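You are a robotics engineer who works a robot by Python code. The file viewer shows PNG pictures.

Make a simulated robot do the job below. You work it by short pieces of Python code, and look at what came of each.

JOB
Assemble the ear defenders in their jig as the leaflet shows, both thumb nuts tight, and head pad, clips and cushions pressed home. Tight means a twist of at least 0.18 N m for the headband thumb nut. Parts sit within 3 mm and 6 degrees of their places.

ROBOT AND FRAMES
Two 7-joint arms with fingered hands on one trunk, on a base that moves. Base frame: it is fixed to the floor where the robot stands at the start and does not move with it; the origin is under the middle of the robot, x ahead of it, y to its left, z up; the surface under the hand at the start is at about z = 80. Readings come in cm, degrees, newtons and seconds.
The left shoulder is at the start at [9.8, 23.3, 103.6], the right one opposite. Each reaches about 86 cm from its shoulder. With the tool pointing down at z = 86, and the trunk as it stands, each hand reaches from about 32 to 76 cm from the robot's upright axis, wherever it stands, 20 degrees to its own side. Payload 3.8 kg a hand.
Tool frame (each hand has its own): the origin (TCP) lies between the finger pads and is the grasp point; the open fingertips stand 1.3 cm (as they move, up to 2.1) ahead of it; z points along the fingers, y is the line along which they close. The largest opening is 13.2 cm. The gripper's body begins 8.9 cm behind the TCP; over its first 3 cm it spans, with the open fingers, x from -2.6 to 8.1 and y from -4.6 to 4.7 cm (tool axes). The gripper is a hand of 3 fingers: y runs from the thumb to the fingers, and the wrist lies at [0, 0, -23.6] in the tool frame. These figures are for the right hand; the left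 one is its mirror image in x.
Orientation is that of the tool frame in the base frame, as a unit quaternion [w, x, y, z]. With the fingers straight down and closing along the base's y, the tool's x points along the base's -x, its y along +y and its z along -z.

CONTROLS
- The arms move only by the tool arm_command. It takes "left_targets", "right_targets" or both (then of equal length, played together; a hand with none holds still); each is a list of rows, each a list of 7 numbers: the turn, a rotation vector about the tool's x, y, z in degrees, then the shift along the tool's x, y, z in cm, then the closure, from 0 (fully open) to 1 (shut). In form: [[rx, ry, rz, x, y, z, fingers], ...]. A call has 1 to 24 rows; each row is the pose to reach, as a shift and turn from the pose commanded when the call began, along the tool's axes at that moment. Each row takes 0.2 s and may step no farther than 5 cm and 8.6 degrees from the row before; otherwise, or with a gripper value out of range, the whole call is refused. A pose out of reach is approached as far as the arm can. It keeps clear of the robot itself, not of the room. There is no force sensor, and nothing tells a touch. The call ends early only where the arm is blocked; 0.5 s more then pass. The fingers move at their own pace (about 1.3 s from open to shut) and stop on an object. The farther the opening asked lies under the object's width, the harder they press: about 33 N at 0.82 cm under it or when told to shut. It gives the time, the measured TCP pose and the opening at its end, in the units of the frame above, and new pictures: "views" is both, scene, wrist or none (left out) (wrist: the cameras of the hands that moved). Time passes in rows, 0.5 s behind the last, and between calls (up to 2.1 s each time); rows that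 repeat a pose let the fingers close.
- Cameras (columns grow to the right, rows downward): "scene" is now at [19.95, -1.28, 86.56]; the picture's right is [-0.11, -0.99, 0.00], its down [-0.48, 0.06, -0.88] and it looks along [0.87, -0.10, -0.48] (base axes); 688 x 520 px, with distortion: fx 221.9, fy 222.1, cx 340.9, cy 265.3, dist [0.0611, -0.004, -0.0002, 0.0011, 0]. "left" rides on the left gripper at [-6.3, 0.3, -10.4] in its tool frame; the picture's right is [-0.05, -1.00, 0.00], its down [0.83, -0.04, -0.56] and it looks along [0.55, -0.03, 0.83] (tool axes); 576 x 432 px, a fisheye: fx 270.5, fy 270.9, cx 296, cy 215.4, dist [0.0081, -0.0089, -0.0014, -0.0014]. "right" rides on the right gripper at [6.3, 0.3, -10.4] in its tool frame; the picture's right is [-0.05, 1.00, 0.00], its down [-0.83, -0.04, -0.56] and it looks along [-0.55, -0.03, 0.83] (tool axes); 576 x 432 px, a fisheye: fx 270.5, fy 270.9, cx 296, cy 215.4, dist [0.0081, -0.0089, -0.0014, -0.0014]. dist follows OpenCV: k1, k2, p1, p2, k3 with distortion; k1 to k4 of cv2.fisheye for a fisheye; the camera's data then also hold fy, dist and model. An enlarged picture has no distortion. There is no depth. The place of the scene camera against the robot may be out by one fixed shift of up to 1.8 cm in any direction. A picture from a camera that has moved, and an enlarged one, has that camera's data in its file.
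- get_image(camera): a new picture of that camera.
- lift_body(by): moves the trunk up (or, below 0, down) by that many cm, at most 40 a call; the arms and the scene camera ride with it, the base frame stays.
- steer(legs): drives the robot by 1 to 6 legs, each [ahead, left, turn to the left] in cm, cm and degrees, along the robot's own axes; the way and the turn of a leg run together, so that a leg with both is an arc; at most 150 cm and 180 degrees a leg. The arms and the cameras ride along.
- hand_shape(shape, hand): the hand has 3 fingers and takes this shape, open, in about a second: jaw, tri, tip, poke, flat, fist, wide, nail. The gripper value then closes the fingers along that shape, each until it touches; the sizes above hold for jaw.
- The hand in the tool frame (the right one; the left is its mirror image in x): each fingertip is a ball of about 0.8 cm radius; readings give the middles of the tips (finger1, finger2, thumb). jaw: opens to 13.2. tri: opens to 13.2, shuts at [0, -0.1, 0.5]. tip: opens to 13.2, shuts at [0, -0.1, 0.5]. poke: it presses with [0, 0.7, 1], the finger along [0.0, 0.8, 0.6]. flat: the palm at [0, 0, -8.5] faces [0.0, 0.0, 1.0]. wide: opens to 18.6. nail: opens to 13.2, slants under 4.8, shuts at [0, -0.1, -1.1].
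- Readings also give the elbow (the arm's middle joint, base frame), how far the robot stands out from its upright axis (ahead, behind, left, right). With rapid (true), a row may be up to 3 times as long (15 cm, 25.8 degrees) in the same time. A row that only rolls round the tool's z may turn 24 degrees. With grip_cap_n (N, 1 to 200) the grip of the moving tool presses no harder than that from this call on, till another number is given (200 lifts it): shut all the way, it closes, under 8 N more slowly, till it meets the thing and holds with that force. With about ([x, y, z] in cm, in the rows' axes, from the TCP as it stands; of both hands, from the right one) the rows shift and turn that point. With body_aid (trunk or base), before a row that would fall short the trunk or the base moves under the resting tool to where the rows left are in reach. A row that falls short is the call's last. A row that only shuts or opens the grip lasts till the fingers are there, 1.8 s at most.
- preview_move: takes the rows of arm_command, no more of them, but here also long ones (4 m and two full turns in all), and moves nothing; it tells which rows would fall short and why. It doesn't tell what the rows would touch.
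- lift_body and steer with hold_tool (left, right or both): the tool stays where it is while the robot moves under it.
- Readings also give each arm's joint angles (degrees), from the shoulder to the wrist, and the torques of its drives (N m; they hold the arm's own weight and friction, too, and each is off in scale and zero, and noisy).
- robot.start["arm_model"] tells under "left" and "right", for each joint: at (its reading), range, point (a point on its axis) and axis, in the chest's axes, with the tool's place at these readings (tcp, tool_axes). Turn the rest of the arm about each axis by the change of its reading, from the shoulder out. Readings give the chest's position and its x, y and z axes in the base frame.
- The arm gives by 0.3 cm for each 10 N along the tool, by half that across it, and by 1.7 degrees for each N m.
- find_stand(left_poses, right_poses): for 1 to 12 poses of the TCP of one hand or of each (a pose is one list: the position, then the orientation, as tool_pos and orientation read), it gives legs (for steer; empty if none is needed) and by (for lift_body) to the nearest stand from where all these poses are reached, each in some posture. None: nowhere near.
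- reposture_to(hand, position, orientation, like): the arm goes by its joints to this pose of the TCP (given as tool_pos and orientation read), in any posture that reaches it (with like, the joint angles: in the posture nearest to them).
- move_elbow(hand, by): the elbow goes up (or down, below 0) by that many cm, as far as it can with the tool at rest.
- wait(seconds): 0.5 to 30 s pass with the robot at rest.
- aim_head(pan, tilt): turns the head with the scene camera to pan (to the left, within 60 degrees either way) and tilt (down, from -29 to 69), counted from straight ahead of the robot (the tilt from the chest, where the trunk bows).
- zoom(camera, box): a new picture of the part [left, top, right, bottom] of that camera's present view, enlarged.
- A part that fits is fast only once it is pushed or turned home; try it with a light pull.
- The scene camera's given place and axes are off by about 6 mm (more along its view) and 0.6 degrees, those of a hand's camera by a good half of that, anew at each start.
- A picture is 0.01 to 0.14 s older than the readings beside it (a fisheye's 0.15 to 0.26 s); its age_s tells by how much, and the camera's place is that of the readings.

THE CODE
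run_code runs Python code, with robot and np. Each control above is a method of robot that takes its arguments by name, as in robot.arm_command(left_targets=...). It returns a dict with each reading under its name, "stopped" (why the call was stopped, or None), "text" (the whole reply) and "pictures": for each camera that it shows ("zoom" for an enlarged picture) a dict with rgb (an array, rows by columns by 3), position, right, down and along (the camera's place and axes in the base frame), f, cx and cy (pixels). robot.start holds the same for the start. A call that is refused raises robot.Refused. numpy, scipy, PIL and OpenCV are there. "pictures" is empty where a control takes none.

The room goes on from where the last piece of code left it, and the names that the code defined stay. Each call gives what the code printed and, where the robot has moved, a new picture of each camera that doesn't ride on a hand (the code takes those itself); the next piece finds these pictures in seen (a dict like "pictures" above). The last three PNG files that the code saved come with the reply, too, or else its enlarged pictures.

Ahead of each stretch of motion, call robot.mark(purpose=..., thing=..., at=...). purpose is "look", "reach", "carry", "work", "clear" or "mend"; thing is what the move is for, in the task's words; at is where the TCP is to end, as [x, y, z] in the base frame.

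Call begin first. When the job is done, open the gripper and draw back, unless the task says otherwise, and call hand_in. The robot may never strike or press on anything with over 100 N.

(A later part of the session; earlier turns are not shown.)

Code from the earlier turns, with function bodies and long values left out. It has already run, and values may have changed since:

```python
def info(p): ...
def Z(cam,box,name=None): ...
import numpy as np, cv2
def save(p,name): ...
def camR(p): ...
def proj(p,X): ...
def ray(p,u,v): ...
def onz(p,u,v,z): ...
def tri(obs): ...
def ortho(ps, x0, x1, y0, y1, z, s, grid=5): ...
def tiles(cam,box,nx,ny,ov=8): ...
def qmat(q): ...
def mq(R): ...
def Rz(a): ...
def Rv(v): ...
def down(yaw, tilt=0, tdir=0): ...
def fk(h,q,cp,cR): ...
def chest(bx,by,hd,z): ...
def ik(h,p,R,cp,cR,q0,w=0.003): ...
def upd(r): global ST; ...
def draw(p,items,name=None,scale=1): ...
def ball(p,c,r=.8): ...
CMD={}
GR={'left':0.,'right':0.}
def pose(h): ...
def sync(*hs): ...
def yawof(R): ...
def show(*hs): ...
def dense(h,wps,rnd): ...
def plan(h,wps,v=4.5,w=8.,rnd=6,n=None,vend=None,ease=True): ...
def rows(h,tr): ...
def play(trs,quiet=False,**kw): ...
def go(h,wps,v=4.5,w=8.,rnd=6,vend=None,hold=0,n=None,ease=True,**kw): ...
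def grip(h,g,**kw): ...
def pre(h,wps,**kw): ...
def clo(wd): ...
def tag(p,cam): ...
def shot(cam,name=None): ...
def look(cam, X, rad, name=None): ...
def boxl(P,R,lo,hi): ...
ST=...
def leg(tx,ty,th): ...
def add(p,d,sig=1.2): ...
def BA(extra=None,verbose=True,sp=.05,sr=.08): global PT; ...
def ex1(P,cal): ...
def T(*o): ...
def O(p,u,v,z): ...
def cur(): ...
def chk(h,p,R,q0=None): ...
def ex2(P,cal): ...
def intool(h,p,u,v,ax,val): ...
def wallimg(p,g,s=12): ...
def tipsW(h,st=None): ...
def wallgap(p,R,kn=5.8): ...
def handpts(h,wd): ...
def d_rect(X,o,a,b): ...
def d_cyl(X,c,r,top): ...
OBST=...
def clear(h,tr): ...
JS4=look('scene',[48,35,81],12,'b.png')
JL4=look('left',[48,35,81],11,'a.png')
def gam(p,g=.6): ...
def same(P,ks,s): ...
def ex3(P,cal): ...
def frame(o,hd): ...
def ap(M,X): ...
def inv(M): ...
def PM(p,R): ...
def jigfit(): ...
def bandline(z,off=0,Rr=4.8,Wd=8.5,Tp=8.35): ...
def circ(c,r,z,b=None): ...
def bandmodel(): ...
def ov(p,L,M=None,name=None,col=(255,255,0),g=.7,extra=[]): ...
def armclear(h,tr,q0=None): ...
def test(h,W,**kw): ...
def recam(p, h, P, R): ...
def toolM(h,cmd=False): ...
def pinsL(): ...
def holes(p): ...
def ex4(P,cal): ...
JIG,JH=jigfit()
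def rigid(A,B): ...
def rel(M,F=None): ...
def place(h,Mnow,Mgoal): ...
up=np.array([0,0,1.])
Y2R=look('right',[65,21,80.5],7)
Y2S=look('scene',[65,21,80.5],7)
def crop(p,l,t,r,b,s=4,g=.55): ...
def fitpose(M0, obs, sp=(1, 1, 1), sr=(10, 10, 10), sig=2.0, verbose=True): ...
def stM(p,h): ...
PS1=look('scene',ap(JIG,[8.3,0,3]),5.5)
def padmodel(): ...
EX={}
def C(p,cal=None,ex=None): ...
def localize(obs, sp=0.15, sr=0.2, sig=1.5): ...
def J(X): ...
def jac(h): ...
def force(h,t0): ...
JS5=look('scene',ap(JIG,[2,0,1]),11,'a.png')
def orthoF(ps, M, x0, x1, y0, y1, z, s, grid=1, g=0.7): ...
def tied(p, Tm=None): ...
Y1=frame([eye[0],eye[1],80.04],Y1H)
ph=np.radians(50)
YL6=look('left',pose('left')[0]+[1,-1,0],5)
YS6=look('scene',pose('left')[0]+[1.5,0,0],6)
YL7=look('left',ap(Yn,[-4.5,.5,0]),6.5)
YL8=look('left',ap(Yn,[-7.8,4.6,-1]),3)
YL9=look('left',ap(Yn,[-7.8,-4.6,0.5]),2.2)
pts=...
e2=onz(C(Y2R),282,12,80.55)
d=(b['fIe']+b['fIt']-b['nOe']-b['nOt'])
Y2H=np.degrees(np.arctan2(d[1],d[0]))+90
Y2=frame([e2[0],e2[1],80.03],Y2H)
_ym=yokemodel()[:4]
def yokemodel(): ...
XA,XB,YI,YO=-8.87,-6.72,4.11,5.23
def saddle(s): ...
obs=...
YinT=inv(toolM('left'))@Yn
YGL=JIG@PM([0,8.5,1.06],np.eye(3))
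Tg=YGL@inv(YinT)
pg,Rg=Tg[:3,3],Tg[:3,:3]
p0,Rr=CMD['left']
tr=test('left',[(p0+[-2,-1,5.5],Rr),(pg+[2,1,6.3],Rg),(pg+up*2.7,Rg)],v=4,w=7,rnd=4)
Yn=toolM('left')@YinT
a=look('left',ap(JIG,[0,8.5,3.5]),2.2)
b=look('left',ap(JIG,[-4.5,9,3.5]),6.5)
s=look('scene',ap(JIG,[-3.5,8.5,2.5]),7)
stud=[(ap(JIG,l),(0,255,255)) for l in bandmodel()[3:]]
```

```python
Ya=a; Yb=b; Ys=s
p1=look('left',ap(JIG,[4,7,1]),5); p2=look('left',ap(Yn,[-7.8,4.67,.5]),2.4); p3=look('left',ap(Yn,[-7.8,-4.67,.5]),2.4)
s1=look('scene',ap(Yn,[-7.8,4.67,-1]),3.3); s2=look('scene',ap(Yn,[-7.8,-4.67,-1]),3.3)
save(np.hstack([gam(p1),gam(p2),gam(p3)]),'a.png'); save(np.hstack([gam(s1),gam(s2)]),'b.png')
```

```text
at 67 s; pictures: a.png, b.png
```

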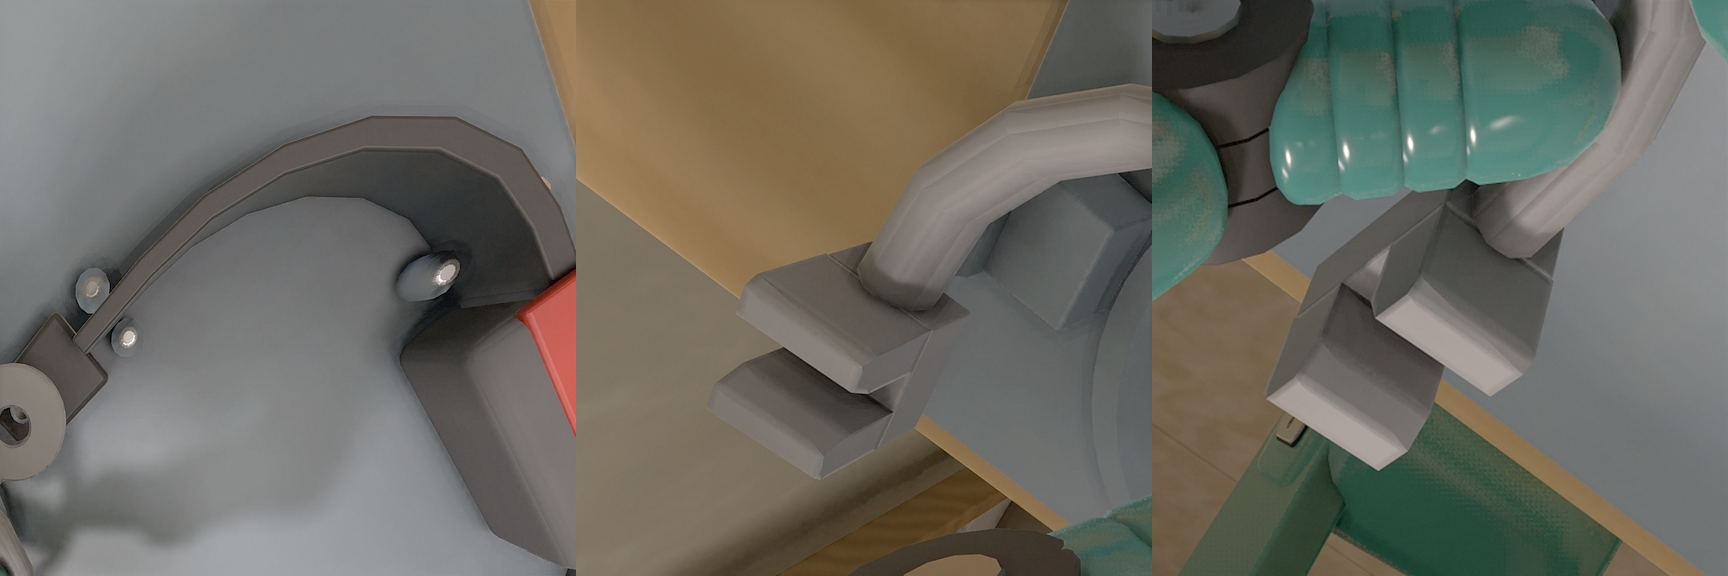

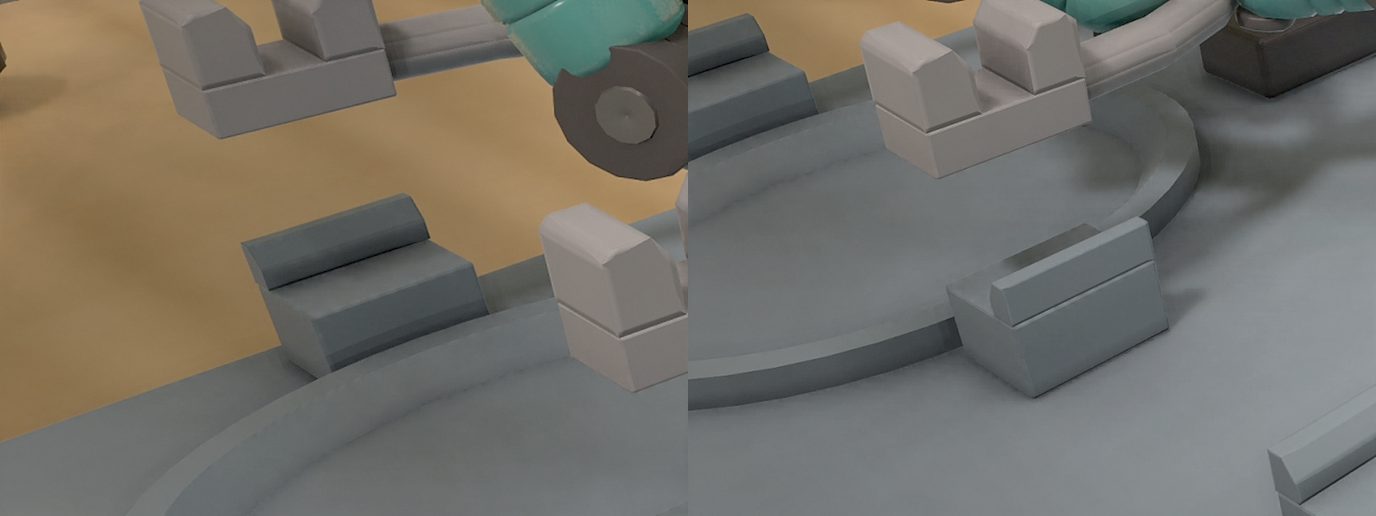

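```python
localize([(p1,'pLo',(92,289)),(p1,'pLi',(128,338)),(p1,'tLn',(447,272)),(Ya,'pLi',(560,118))],sig=2)
obs=[(Ya,[0,0,.52],(272,336)),(p2,[XB,YI,0],(392,312)),(p2,[XA,YI,0],(339,427)),(p2,[XB,YO,0],(295,243)),(p2,[XA,YI,.55],(301,448)),
(p3,[XA,-YI,0],(163,268)),(p3,[XA,-YI,.55],(143,317)),(p3,[XB,-YO,0],(412,228)),(p3,[XB,-YO,.55],(400,279)),
(s1,[XA,YI,0],(219,138)),(s1,[XB,YI,0],(395,96)),(s1,[XA,YO,0],(177,110)),(s2,[XA,-YO,0],(251,178)),(s2,[XB,-YO,0],(402,125)),(s2,[XA,-YI,0],(198,148))]
Yf=fitpose(Yn,obs,sr=(8,8,8),sig=3); print(rel(Yf))
print('stud',J(O(Ya,296,303,84.08)),'eye',J(Yf[:3,3]))
print('inner support',[J(O(s2,*uv,81.05)) for uv in[(347,398),(481,328)]],[J(O(s2,*uv,82.11)) for uv in[(325,327),(465,261),(259,285)]])
print('outer support',[J(O(s1,*uv,82.11)) for uv in[(313,318),(473,264),(268,291),(429,238)]])
print('band block',J(O(Ya,381,56,82.11)),J(O(Ya,509,217,82.11)))
```

```text
loc ('left', 67.1) [-0.2   0.2   0.    0.08  0.08 -0.03] res [1.3 0.3 0.5 0.2]
fit [-0.45  0.03 -0.28  2.87  3.33  0.44] +- [0.01 0.02 0.07 0.14 0.47 0.11] res [ 8.9  6.   3.1 10.6  4.8  1.9  6.3  8.5 12.   5.4  3.8  2.5  7.8  8.3
  6.9]
(array([-0.19,  8.34,  3.42]), array([2.71, 3.1 , 0.4 ]))
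stud [0.04 8.42 3.03] eye [-0.19  8.34  3.42]
inner support [array([-8.65,  2.94,  0.  ]), array([-6.49,  2.95,  0.  ])] [array([-8.59,  3.12,  1.06]), array([-6.43,  3.08,  1.06]), array([-8.57,  4.8 ,  1.06])]
outer support [array([-8.59, 13.19,  1.06]), array([-6.4 , 13.16,  1.06]), array([-8.6 , 14.55,  1.06]), array([-6.36, 14.55,  1.06])]
band block [1.72 9.39 1.06] [1.73 7.53 1.06]
at 67 s; pictures: none, as the robot has not moved
```

```python
YGL=JIG@PM([.04,8.43,1.06],np.eye(3))
pg,Rg=place('left',Yf,YGL); YinT=inv(toolM('left',True))@Yf
go('left',[(pg+up*2.2,Rg)],v=.3,w=2.5,ease=False,hold=2)
a=look('left',ap(JIG,[0,8.5,3.3]),2.2); s=look('scene',ap(JIG,[-3.5,8.5,2.5]),7); p1=look('left',ap(JIG,[4,7,1]),5)
Yn=toolM('left',True)@YinT
save(np.hstack([gam(a),gam(p1)]),'a.png'); ov(s,yokemodel(),Yn,'b.png',extra=stud)
```

```text
left [43.29 40.32 84.2 ] yaw 33.0 z [-0.047  0.082 -0.996] w 0.45 | off [ 0.17 -0.01  0.03] [-0.12 -0.18  0.01]
   q [94.4, 87.1, -79.3, 139.4, -92.1, 80.5, 22.1] tq [7.06, 3.94, 6.07, -0.23, -0.13, 0.07, -0.13] elb [36.35, 66.21, 115.52]
   t 68.1 base [7.7, 17.17, -4.7] chest [11.09, 16.81, 110.93] out [58.2, 28.0, 58.1, 30.5] stopped None
at 68 s; pictures: scene, a.png, b.png
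```

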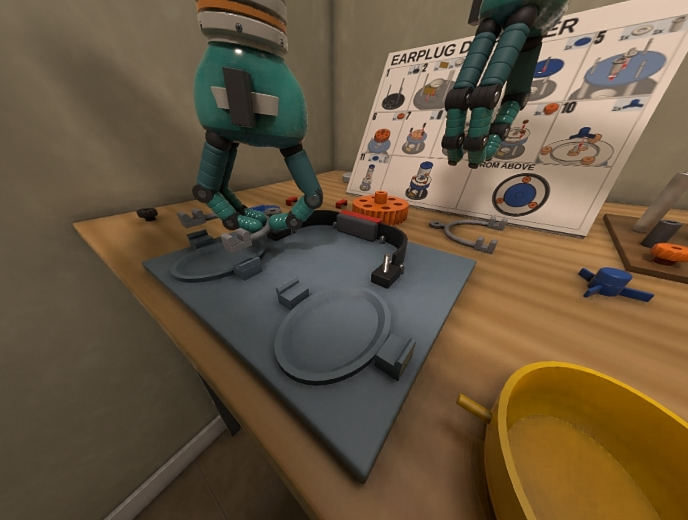

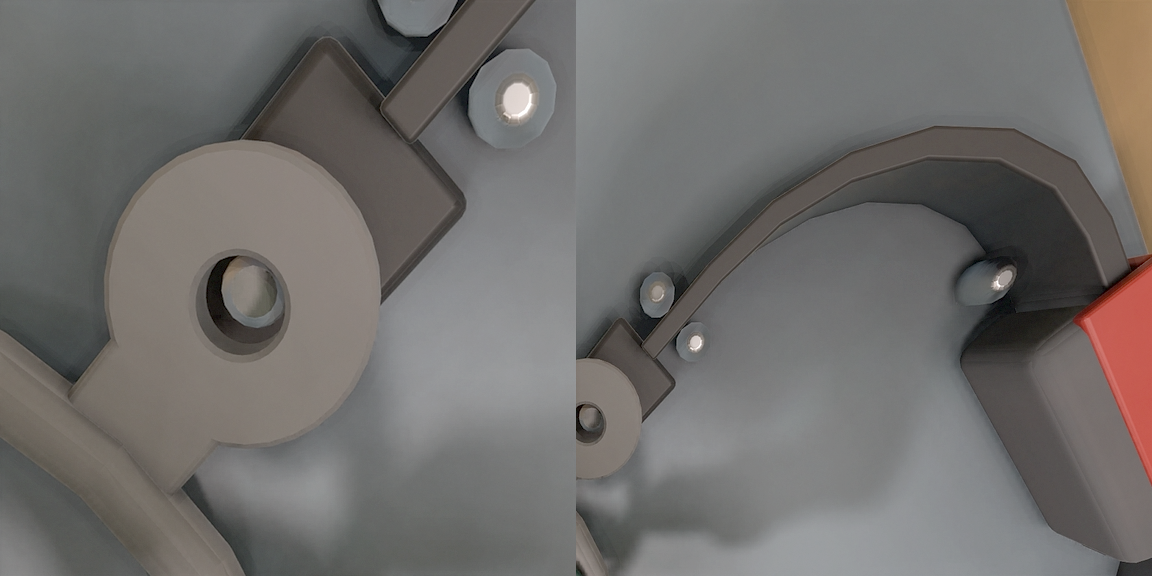

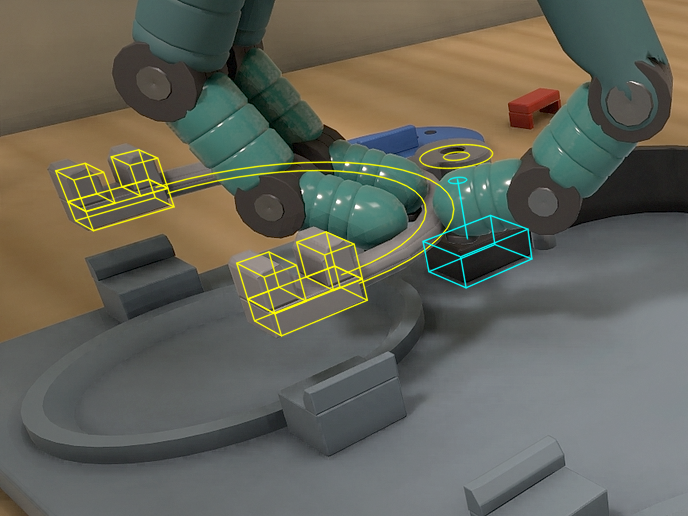

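```python
t0=ST['left_joint torques']
go('left',[(pg+up*.05,Rg)],v=.35,ease=False,hold=1); force('left',t0); print(ST['left_fingertips'])
a=look('left',ap(JIG,[0,8.5,2]),2.6); s=look('scene',ap(JIG,[-3.5,8.5,1.5]),7); b=look('left',ap(JIG,[-4.5,9,1.5]),6.5)
save(np.hstack([gam(a),gam(b)]),'a.png'); ov(s,yokemodel(),YGL,'b.png')
```

```text
left [43.3  40.21 82.21] yaw 33.0 z [-0.047  0.082 -0.996] w 0.51 | off [ 0.18 -0.12  0.19] [-0.12 -0.18  0.01]
   q [91.7, 85.5, -80.5, 138.5, -95.9, 79.0, 22.8] tq [6.44, 3.83, 4.91, 0.05, -0.13, -0.18, -0.11] elb [36.68, 65.72, 114.17]
   t 69.8 base [7.69, 17.17, -4.7] chest [11.08, 16.8, 110.94] out [58.2, 28.0, 57.9, 30.5] stopped None
   push on the world ~ [-0. -1. -4.] N; dtq [-0.62 -0.11 -1.16  0.28  0.   -0.25  0.02]
[[-1.23, 0.88, -1.09], [1.18, 0.89, -1.15], [-0.02, -1.14, -1.28]]
at 70 s; pictures: scene, a.png, b.png
```

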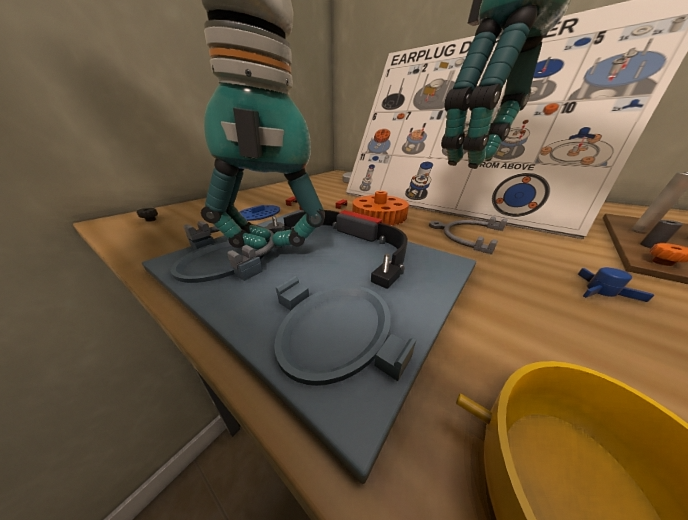

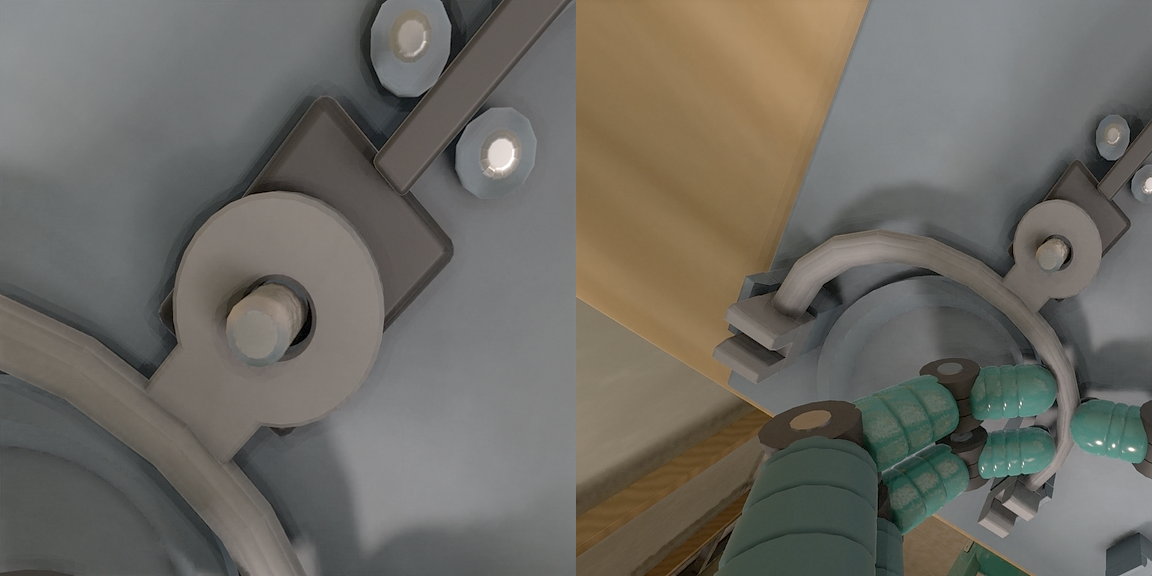

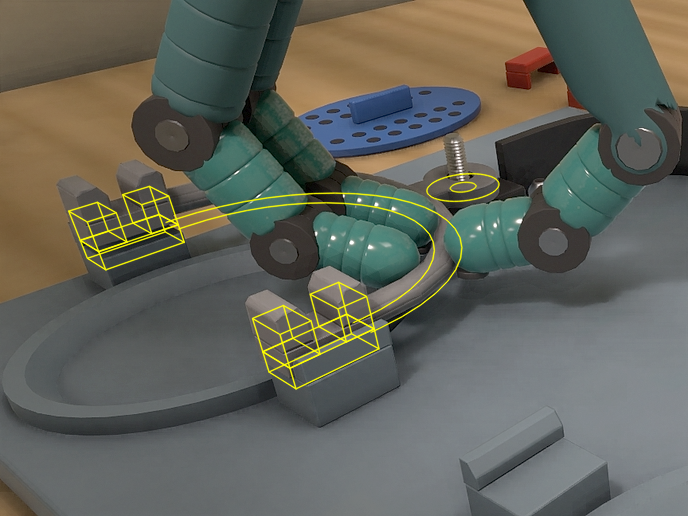

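```python
s1=look('scene',ap(JIG,[-7.8,13.2,1.7]),2.4); s2=look('scene',ap(JIG,[-6.5,4.2,1.3]),3)
p2=look('left',ap(JIG,[-7.8,13.2,1.8]),2.4); p3=look('left',ap(JIG,[-7.8,3.8,1.6]),2.4)
save(np.hstack([gam(s1),gam(s2)]),'a.png'); save(np.hstack([gam(p2),gam(p3)]),'b.png')
```

```text
at 70 s; pictures: a.png, b.png
```

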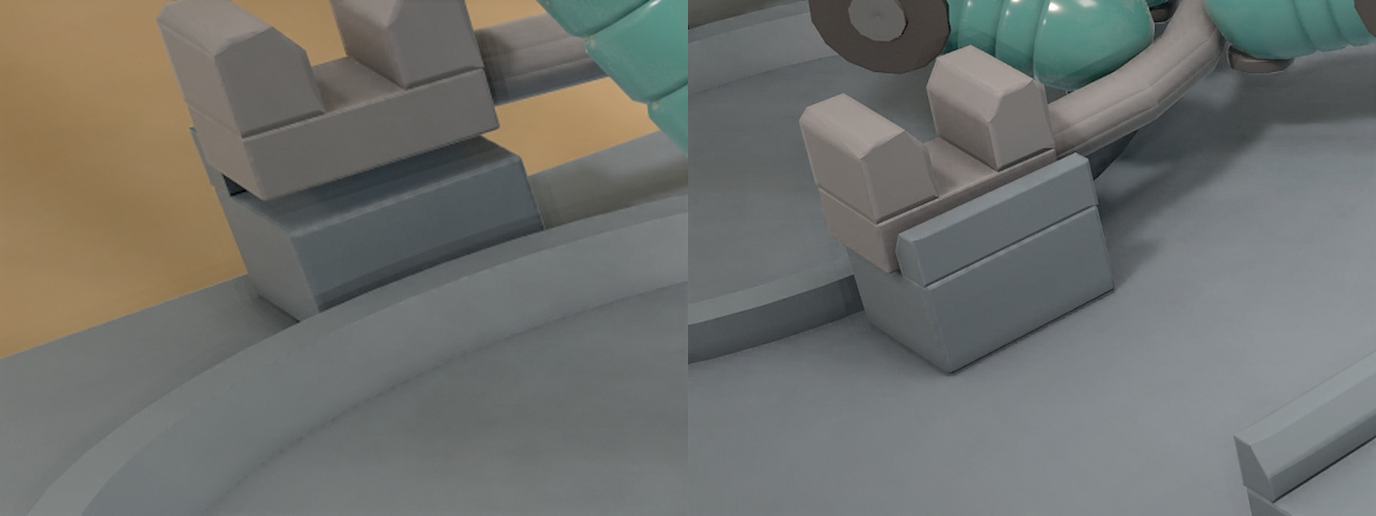

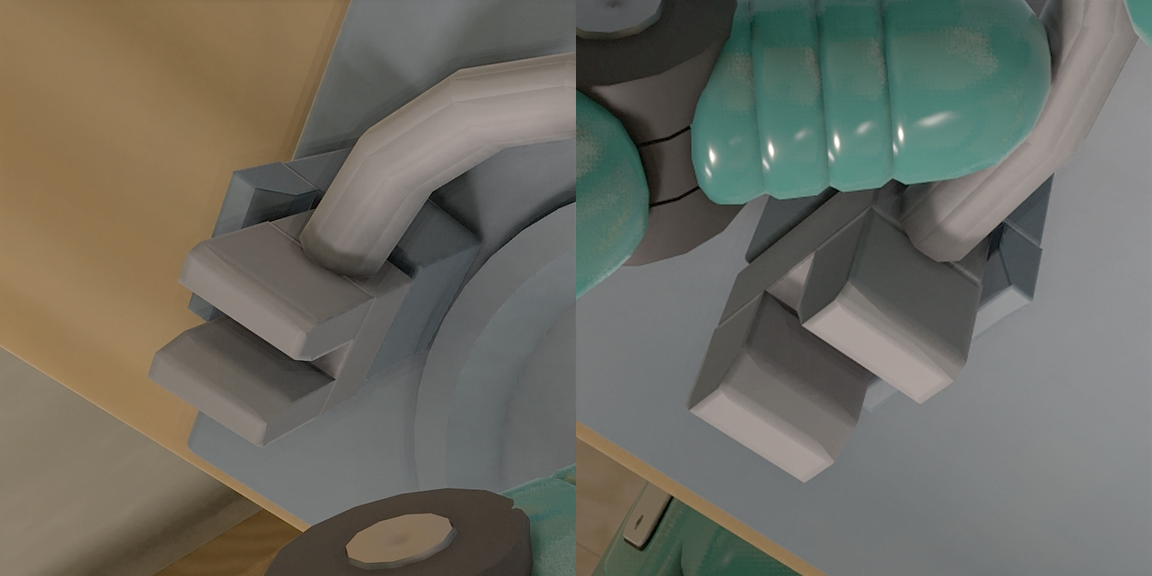

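```python
robot.mark(purpose='clear',thing='yoke',at=[50,54,90])
grip('left',clo(1.9),quiet=True)
p0,Rr=CMD['left']
tr=test('left',[(p0+up*3.2,Rr),([46,45,89],down(65)),([50,54,90],down(125))],w=8.4,rnd=2,v=3)
play({'left':tr+tr[-1:]})
s=look('scene',ap(JIG,[-3.5,8.5,1.5]),7); b=look('left',ap(JIG,[-4,8.5,1.5]),7.5)
ov(s,yokemodel(),YGL,'b.png'); ov(b,yokemodel(),YGL,'a.png'); YLdone=b; YSdone=s
```

```text
13 rows; clear {}
arm {'lwall': (1.5, 12, 2)} ikerr 0.00 q end [ 95. 109. -78. 122. -79.  76.  74.] q6/7 range [76. 22.] [81. 74.] elb [ 26.  70. 120.]
left [50.05 54.03 89.93] yaw 125.1 z [-0.001 -0.002 -1.   ] w 1.89 | off [ 0.05  0.03 -0.07] [-0.1   0.05  0.08]
   q [89.6, 108.9, -72.4, 121.3, -78.5, 76.4, 74.0] tq [5.32, 6.09, 7.06, -1.25, -0.13, -0.06, -0.12] elb [25.92, 70.23, 120.02]
   t 74.0 base [7.69, 17.17, -4.7] chest [11.1, 16.81, 110.93] out [58.2, 28.0, 61.9, 30.5] stopped None
at 74 s; pictures: scene, b.png, a.png
```

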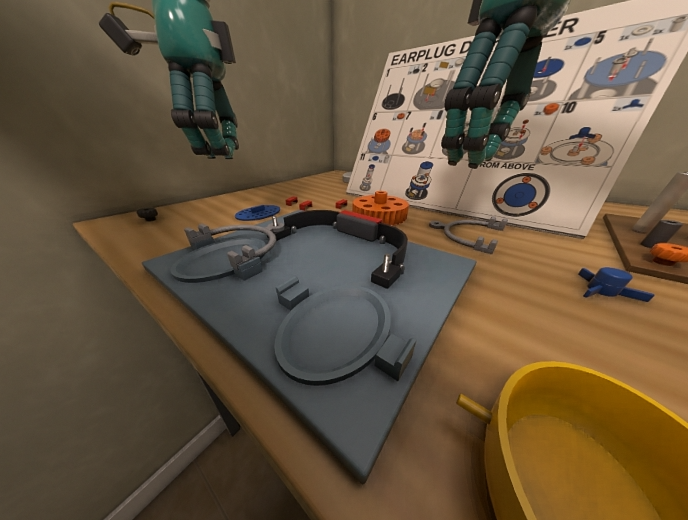

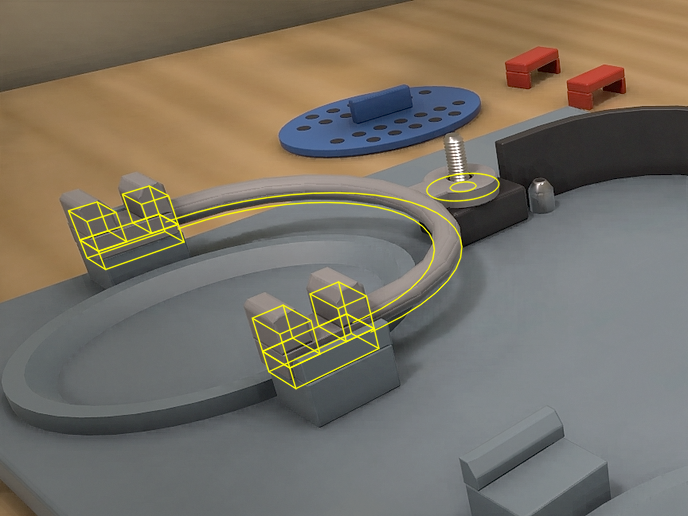

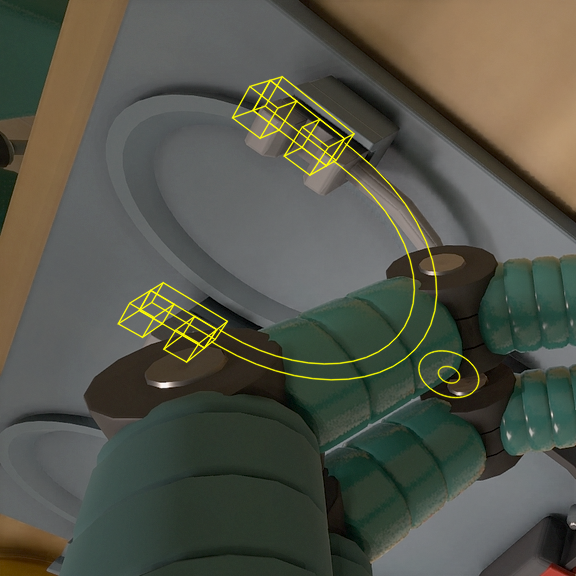

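```python
s1=look('scene',ap(JIG,[-7.8,13.2,1.7]),2.4); s2=look('scene',ap(JIG,[0,8.5,1.7]),2.4); s3=look('scene',ap(JIG,[-7.8,-3.8,1]),2.6); s4=look('scene',ap(JIG,[0,-8.5,1.7]),2.6)
save(np.hstack([gam(s1),gam(s2)]),'a.png'); save(np.hstack([gam(s3),gam(s4)]),'b.png')
```

```text
at 74 s; pictures: a.png, b.png
```

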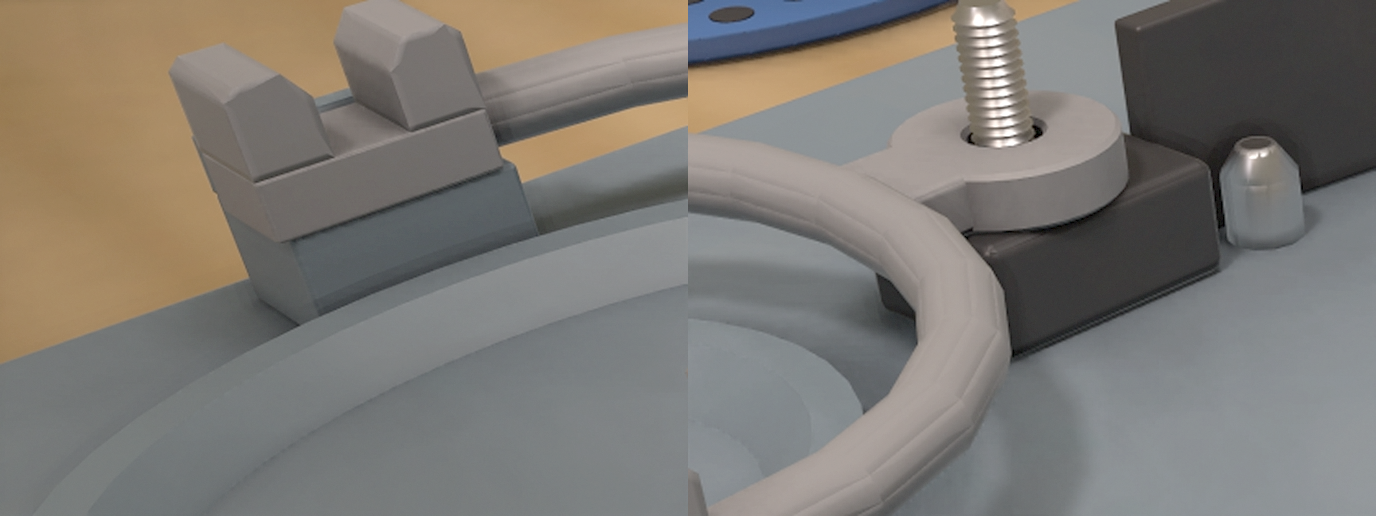

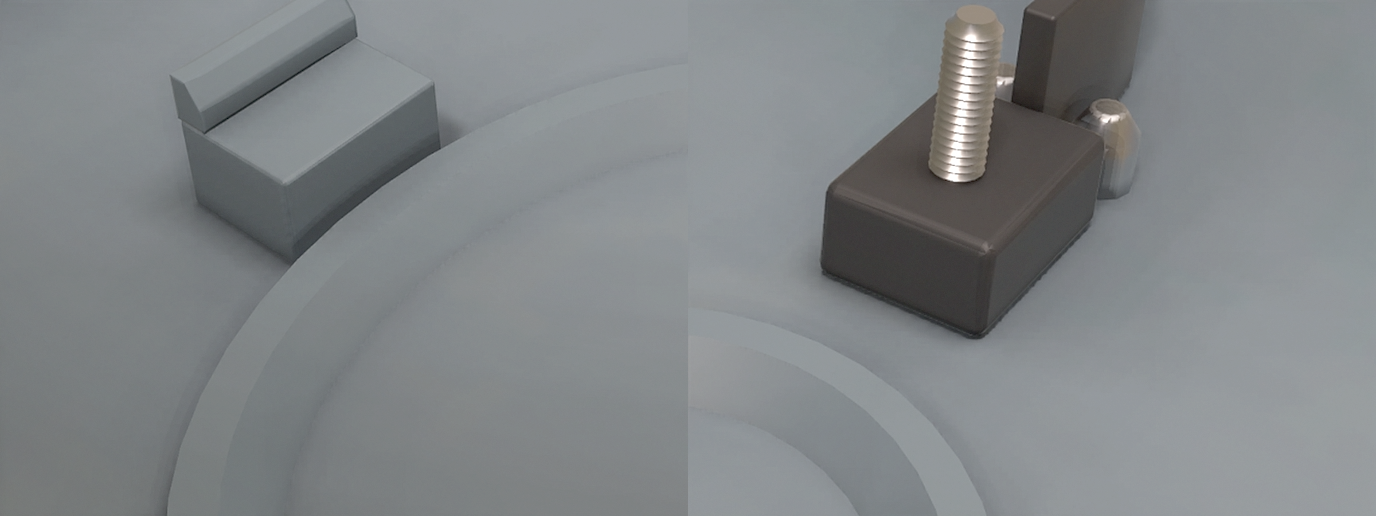

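```python
q1=look('right',ap(JIG,[-7.8,-3.8,1]),2.6); q2=look('right',ap(JIG,[-7.8,-13.2,1]),2.6); q3=look('right',ap(JIG,[0,-8.5,1.7]),2.8)
s5=look('scene',ap(JIG,[-7.8,-13.2,1]),2.6); q4=crop(JL4,290,490,390,576,5,1)
save(np.hstack([gam(q1),gam(q2),gam(q3)]),'a.png'); save(np.hstack([gam(s5)[:430],gam(q4)]),'b.png')
Y2R=look('right',[65,21,80.5],6.5); ov(Y2R,yokemodel(),Y2,'c.png')
```

```text
at 74 s; pictures: a.png, b.png, c.png
```

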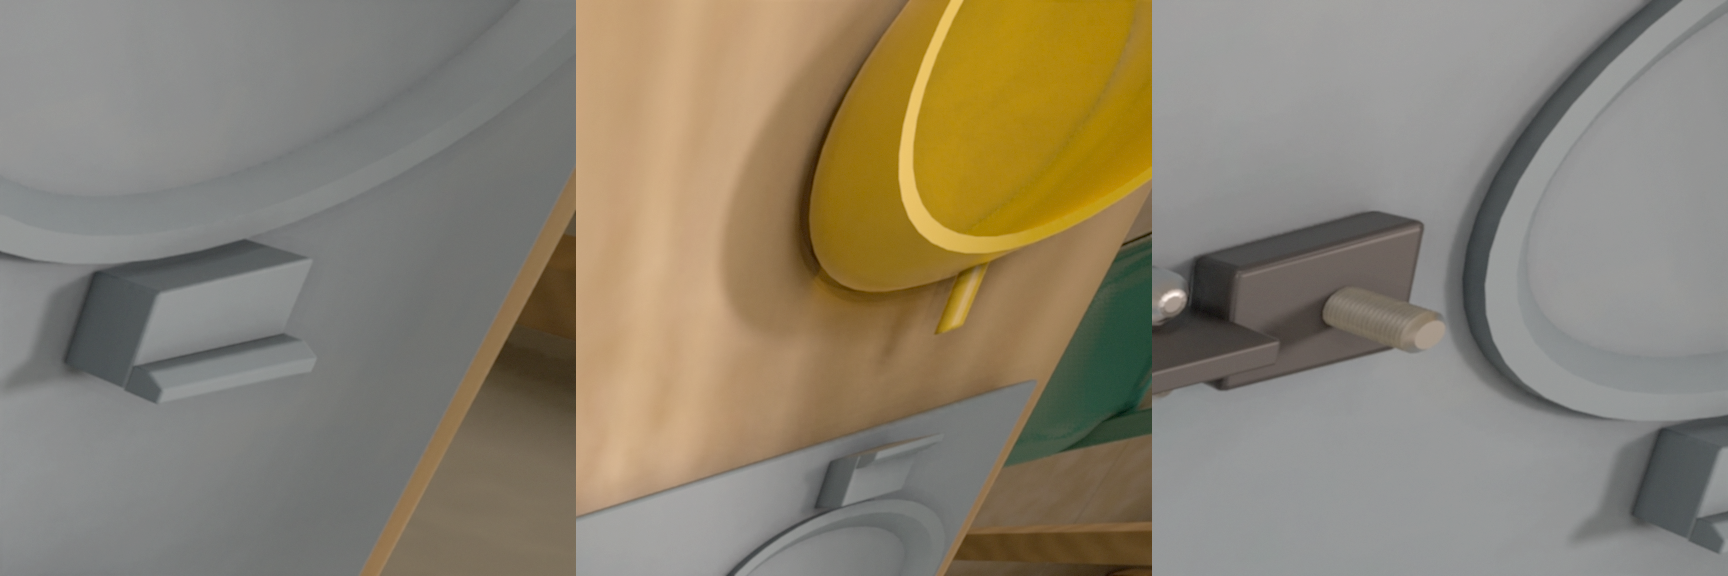

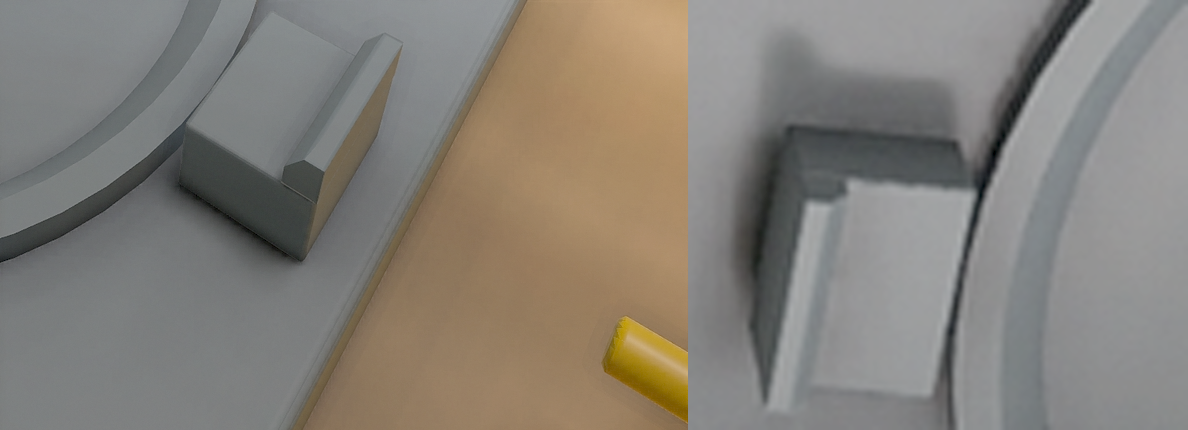

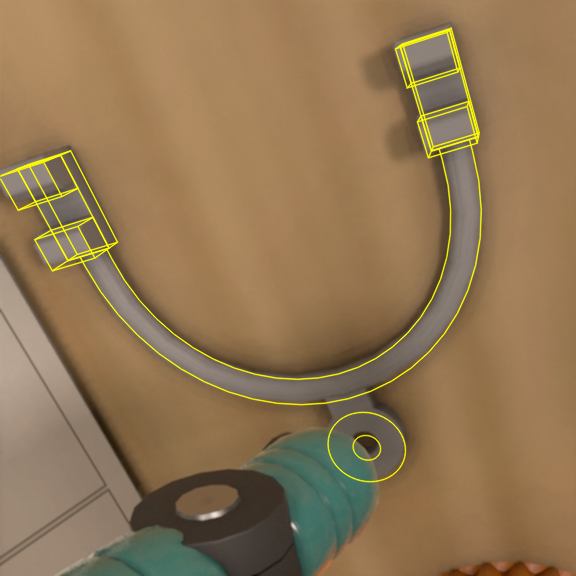

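```python
add(q1,dict(sA=(312,259),sB=(160,293),sLe=(314,369),sLf=(160,402),sOb=(67,362),sBb=(96,272)),3)
add(s3,dict(sA=(286,183),sB=(434,83),sLe=(170,77)),2.5)
add(q4,dict(sA=(243,396),sB=(289,189),sLe=(80,407),sLf=(118,202),sOb=(101,128),sBb=(268,141)),4)
add(JS4,dict(sA=(235,376),sB=(283,341),sLe=(195,342)))
add(q3,dict(studR=(277,334),pRo=(20,299)),2.5); add(s4,dict(studR=(288,15),pRo=(419,107)),2.5); add(q2,dict(cNR=(460,380)),2)
add(Y2R,dict(y2e=(367,445)),2); add(JS5,dict(y2e=(630,185),studR=(492,272),tRn=(479,219),pLi=(224,193)),1.2)
add(PS1,dict(tLn=(149,267),tRn=(449,356)))
src=open('ba.py').read()
src=src.replace("([sp]*3+[sr]*3)*len(keys)]","np.concatenate([np.array([sp]*3+[sr]*3)*LOOSE.get(k,1) for k in keys])]")
src=src[src.index('def BA('):].replace('C(o[0])','_C0(o[0])').replace('proj(C(v,','proj(_C0(v,'); exec(src)
LOOSE={('right',13.2):5,('right',14.7):6,('right',16.7):6,('right',21.3):6,('left',27.1):6,('left',33.5):5,('left',9.7):2,('right',9.7):2,('left',24.7):2}
def ex5(P,cal): return np.r_[ex4(P,cal),same(P,['sOb','sBb','cFL','cFR','cNR'],.06),same(P,['sA','sB'],.02)]
BA(ex5,sp=.09,sr=.1); EX.clear()
JIG,JH=jigfit(); JIG[2,3]=(PT['sOb'][2]+PT['sBb'][2])/2; print(JIG[:3,3],JH)
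print({k:J(v).tolist() for k,v in PT.items() if k[0]=='s' and k not in('s1','s3','sp3') or k in('pLi','pRo','tRn','cFL','fFOb','y2e')})
```

```text
left [ 0.36  0.04  0.3  -0.37 -0.11  0.05] +- [0.11 0.15 0.19 0.16 0.13 0.13]
right [ 0.35  0.29 -0.1  -0.13  0.08 -0.25] +- [0.12 0.15 0.18 0.14 0.13 0.14]
scene [ 0.06  0.17 -0.13 -0.47  0.21  0.16 -0.69 -0.91 -0.37] +- [0.38 0.38 0.38 0.1  0.13 0.1  0.39 0.39 0.42]
left 6 rms 0.7 [] | left 0 rms 0.6 [] | left 9.7 rms 0.5 [] | right 9.7 rms 1.0 [] | right 6 rms 1.0 [] | scene 6 rms 0.8 [] | scene 9.7 rms 0.6 [] | left 6 rms 0.7 [] | right 6 rms 0.5 [] | scene 6 rms 0.7 [] | right 13.2 rms 0.3 [] | right 6 rms 0.8 [] | right 13.2 rms 0.6 [] | scene 6 rms 0.2 [] | right 16.7 rms 0.4 [] | right 14.7 rms 0.3 [] | right 21.3 rms 0.5 [] | scene 24.7 rms 0.8 [] | left 24.7 rms 0.5 [] | left 24.7 rms 0.7 [] | scene 24.7 rms 0.4 [] | left 24.7 rms 0.4 [] | scene 24.7 rms 0.3 [] | left 27.1 rms 0.4 [] | left 33.5 rms 1.2 [] | left 33.5 rms 1.2 ['pLi'] | scene 33.5 rms 0.8 [] | scene 33.5 rms 0.7 [] | left 24.7 rms 0.2 [] | left 30.0 rms 0.2 [] | right 74.0 rms 0.4 [] | scene 74.0 rms 0.6 [] | left 24.7 rms 0.6 [] | right 74.0 rms 1.4 [] | scene 74.0 rms 0.4 [] | right 74.0 rms 0.4 [] | right 74.0 rms 0.4 [] | scene 52.8 rms 0.5 [] | scene 41.7 rms 0.1 [] | 
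ex {('left', 27.1): [-0.15, -0.26, -0.2, 0.01, 0.03, 0.34], ('left', 33.5): [-0.09, 0.06, -0.42, 0.87, -0.33, 0.23], ('right', 9.7): [-0.05, 0.02, 0.15, 0.04, -0.04, -0.01], ('right', 13.2): [-0.41, -0.1, -0.19, -0.01, 0.33, 0.09], ('right', 14.7): [-0.03, -0.02, -0.0, 0.02, -0.05, -0.15], ('right', 16.7): [0.03, 0.02, -0.01, -0.02, 0.07, 0.16], ('right', 21.3): [-0.27, 0.13, -0.25, -0.27, 0.08, -0.09]}
[45.89583825 34.68904264 81.02659371] -8.006894873853184
{'cFL': [10.26, 15.05, -0.04], 'fFOb': [14.74, 27.08, -1.02], 'pLi': [2.59, 7.8, 1.03], 'pRo': [2.6, -9.16, 1.03], 'sA': [-8.65, -4.38, 1.21], 'sB': [-6.52, -4.38, 1.21], 'sBb': [-6.57, -4.35, -0.0], 'sLe': [-8.71, -2.72, 1.81], 'sLf': [-6.54, -2.71, 1.8], 'sOb': [-6.59, -2.72, 0.0], 'studR': [0.14, -8.53, 3.12], 'tRn': [7.66, -4.08, 1.03], 'y2e': [20.71, -7.09, -0.58]}
at 74 s; pictures: none, as the robot has not moved
```

```python
MINCL=1.0
def clearmin(h,tr):
    m=99
    for p,R,g in tr:
        X=p+handpts(h,13.2*(1-g))@R.T; m=min(m,min(f(X).min() for f in OBST.values()))
    return m
def armmin(h,tr):
    q=np.array(ST[h+'_joint angles']); m=99; worst=0
    for p,R,g in tr:
        q,e,pts=ik(h,p,R,*cur(),q); worst=max(worst,e)
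        X=np.array([pts[1]+(pts[3]-pts[1])*t for t in(.5,.75,1)]+[pts[3]+(pts[5]-pts[3])*t for t in(.25,.5,.75)]); m=min(m,min((f(X)-np.array([6.5,6.5,7,6,5.5,5])).min() for f in OBST.values()))
    return m,worst
def safe(h,W,hand=1.,arm=2.,**kw):
    tr=test(h,W,**kw); a,e=armmin(h,tr); assert clearmin(h,tr)>=hand and a>=arm and e<.3,'not clear'; return tr
obs=[(Y2R,[0,0,.52],(367,445)),(Y2R,[XA,YO,1.4],(451,27)),(Y2R,[XA,YI,1.4],(396,45)),(Y2R,[XA,-YI,0],(69,148)),(Y2R,[XB,-YI,0],(116,240))]
Y2=fitpose(Y2,obs,sp=(1,1,.01),sr=(.01,.01,5)); Y2H=np.degrees(np.arctan2(Y2[1,0],Y2[0,0]))
gy=ap(Y2,[-6.45+4.58*np.cos(ph),4.58*np.sin(ph),0]); gy[2]=79.68; Ry=down(Y2H-40); print(gy,Y2H)
robot.mark(purpose='reach',thing='yoke',at=gy.round(1).tolist())
upd(robot.hand_shape(shape='nail',hand='right')); GR['right']=0.
tr=safe('right',[(gy+up*4,Ry,clo(1.9)),(gy+up*.8,Ry),(gy,Ry)],v=2.5,vend=.3,rnd=1)
t0=ST['right_joint torques']
play({'right':tr+tr[-1:]}); force('right',t0); print(ST['right_fingertips'])
a=look('right',gy,4.5); s=look('scene',gy+[0,0,.5],5); ov(a,yokemodel(),Y2,'a.png'); ov(s,yokemodel(),Y2,'b.png')
```

```text
fit [-0.06  0.2   0.   -0.    0.   -0.17] +- [0.02 0.03 0.01 0.01 0.01 0.21] res [0.6 3.2 0.6 2.  1.8]
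[61.48562941 21.74182849 79.68      ] 82.2656776326032
8 rows; clear {}
arm {} ikerr 0.00 q end [105.  16. -75.  61.  82. -85. -69.] q6/7 range [-94. -88.] [-85. -68.] elb [ 46.  -3. 106.]
right [61.44 21.64 79.76] yaw 42.3 z [-0.002 -0.001 -1.   ] w 2.4 | off [-0.05 -0.1   0.08] [-0.04  0.11  0.04]
   q [104.5, 15.7, -75.3, 61.5, 82.5, -84.7, -69.2] tq [20.62, 1.39, 6.44, 0.46, -0.16, -0.02, 0.1] elb [45.64, -3.43, 106.55]
   t 77.2 base [7.69, 17.17, -4.7] chest [11.08, 16.81, 110.94] out [59.0, 28.0, 61.9, 30.8] stopped None
   push on the world ~ [ 1. -0. -4.] N; dtq [-1.5  -1.   -1.16  0.06 -0.23 -0.04 -0.01]
[[1.25, 1.78, -1.12], [-1.2, 1.77, -1.03], [0.03, -2.18, -1.18]]
at 77 s; pictures: scene, a.png, b.png
```

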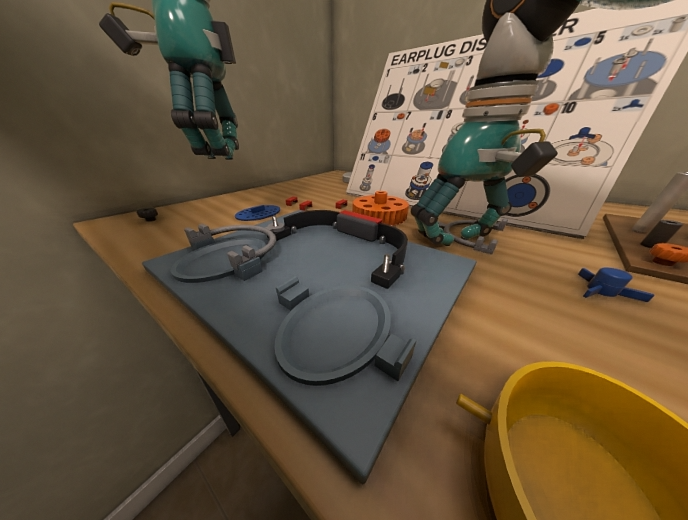

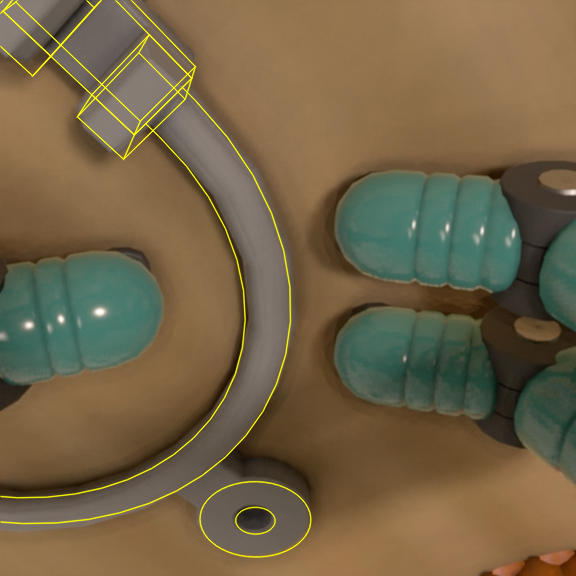

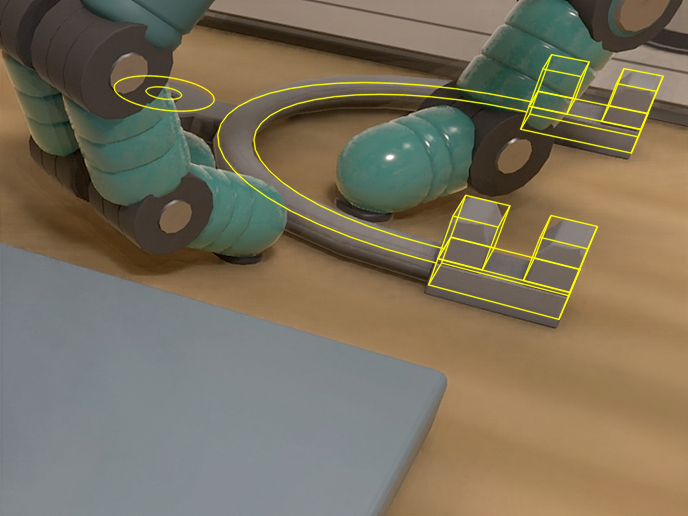

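```python
p0,Rr=CMD['right']
play({'right':[(p0+up*.06,Rr,1.)]*4},grip_cap_n=9); print(ST['right_fingertips'])
YinT=inv(toolM('right'))@Y2
YGR=JIG@PM([.12,-8.52,1.15],np.eye(3)); Tg=YGR@inv(YinT); pg,Rg=Tg[:3,3],Tg[:3,:3]
robot.mark(purpose='carry',thing='yoke',at=pg.round(1).tolist())
go('right',[(p0+up*3,Rr)],v=.8,ease=False,hold=1); print(ST['right_fingertips'])
Yn=toolM('right')@YinT
a=look('right',ap(Yn,[-4.5,0,0]),6.5); s=look('scene',ap(Yn,[-4.5,0,0]),6); ov(a,yokemodel(),Yn,'a.png'); ov(s,yokemodel(),Yn,'b.png')
```

```text
right [61.46 21.63 79.73] yaw 42.3 z [-0.002 -0.001 -1.   ] w 0.46 | off [-0.03 -0.11 -0.01] [-0.04  0.11  0.04]
   q [104.5, 15.6, -75.3, 61.4, 82.5, -84.7, -69.3] tq [22.68, 1.65, 7.19, 1.18, 0.06, -0.06, 0.15] elb [45.64, -3.43, 106.55]
   t 78.5 base [7.69, 17.17, -4.7] chest [11.09, 16.8, 110.94] out [58.7, 28.0, 61.9, 30.8] stopped None
[[1.17, 0.72, -1.24], [-1.15, 0.69, -1.16], [0.04, -1.08, -1.42]]
right [61.57 21.76 82.54] yaw 42.3 z [-0.002 -0.001 -1.   ] w 0.11 | off [ 0.08  0.02 -0.14] [-0.04  0.11  0.04]
   q [106.7, 16.7, -73.5, 62.7, 83.7, -87.4, -68.8] tq [23.13, 2.34, 7.53, 1.07, 0.06, -0.06, 0.17] elb [45.81, -3.64, 107.98]
   t 79.7 base [7.69, 17.17, -4.7] chest [11.09, 16.81, 110.94] out [58.7, 28.0, 61.9, 30.7] stopped None
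[[1.24, 0.73, -1.02], [-1.21, 0.69, -1.14], [-0.04, -1.13, -1.35]]
at 80 s; pictures: scene, a.png, b.png
```

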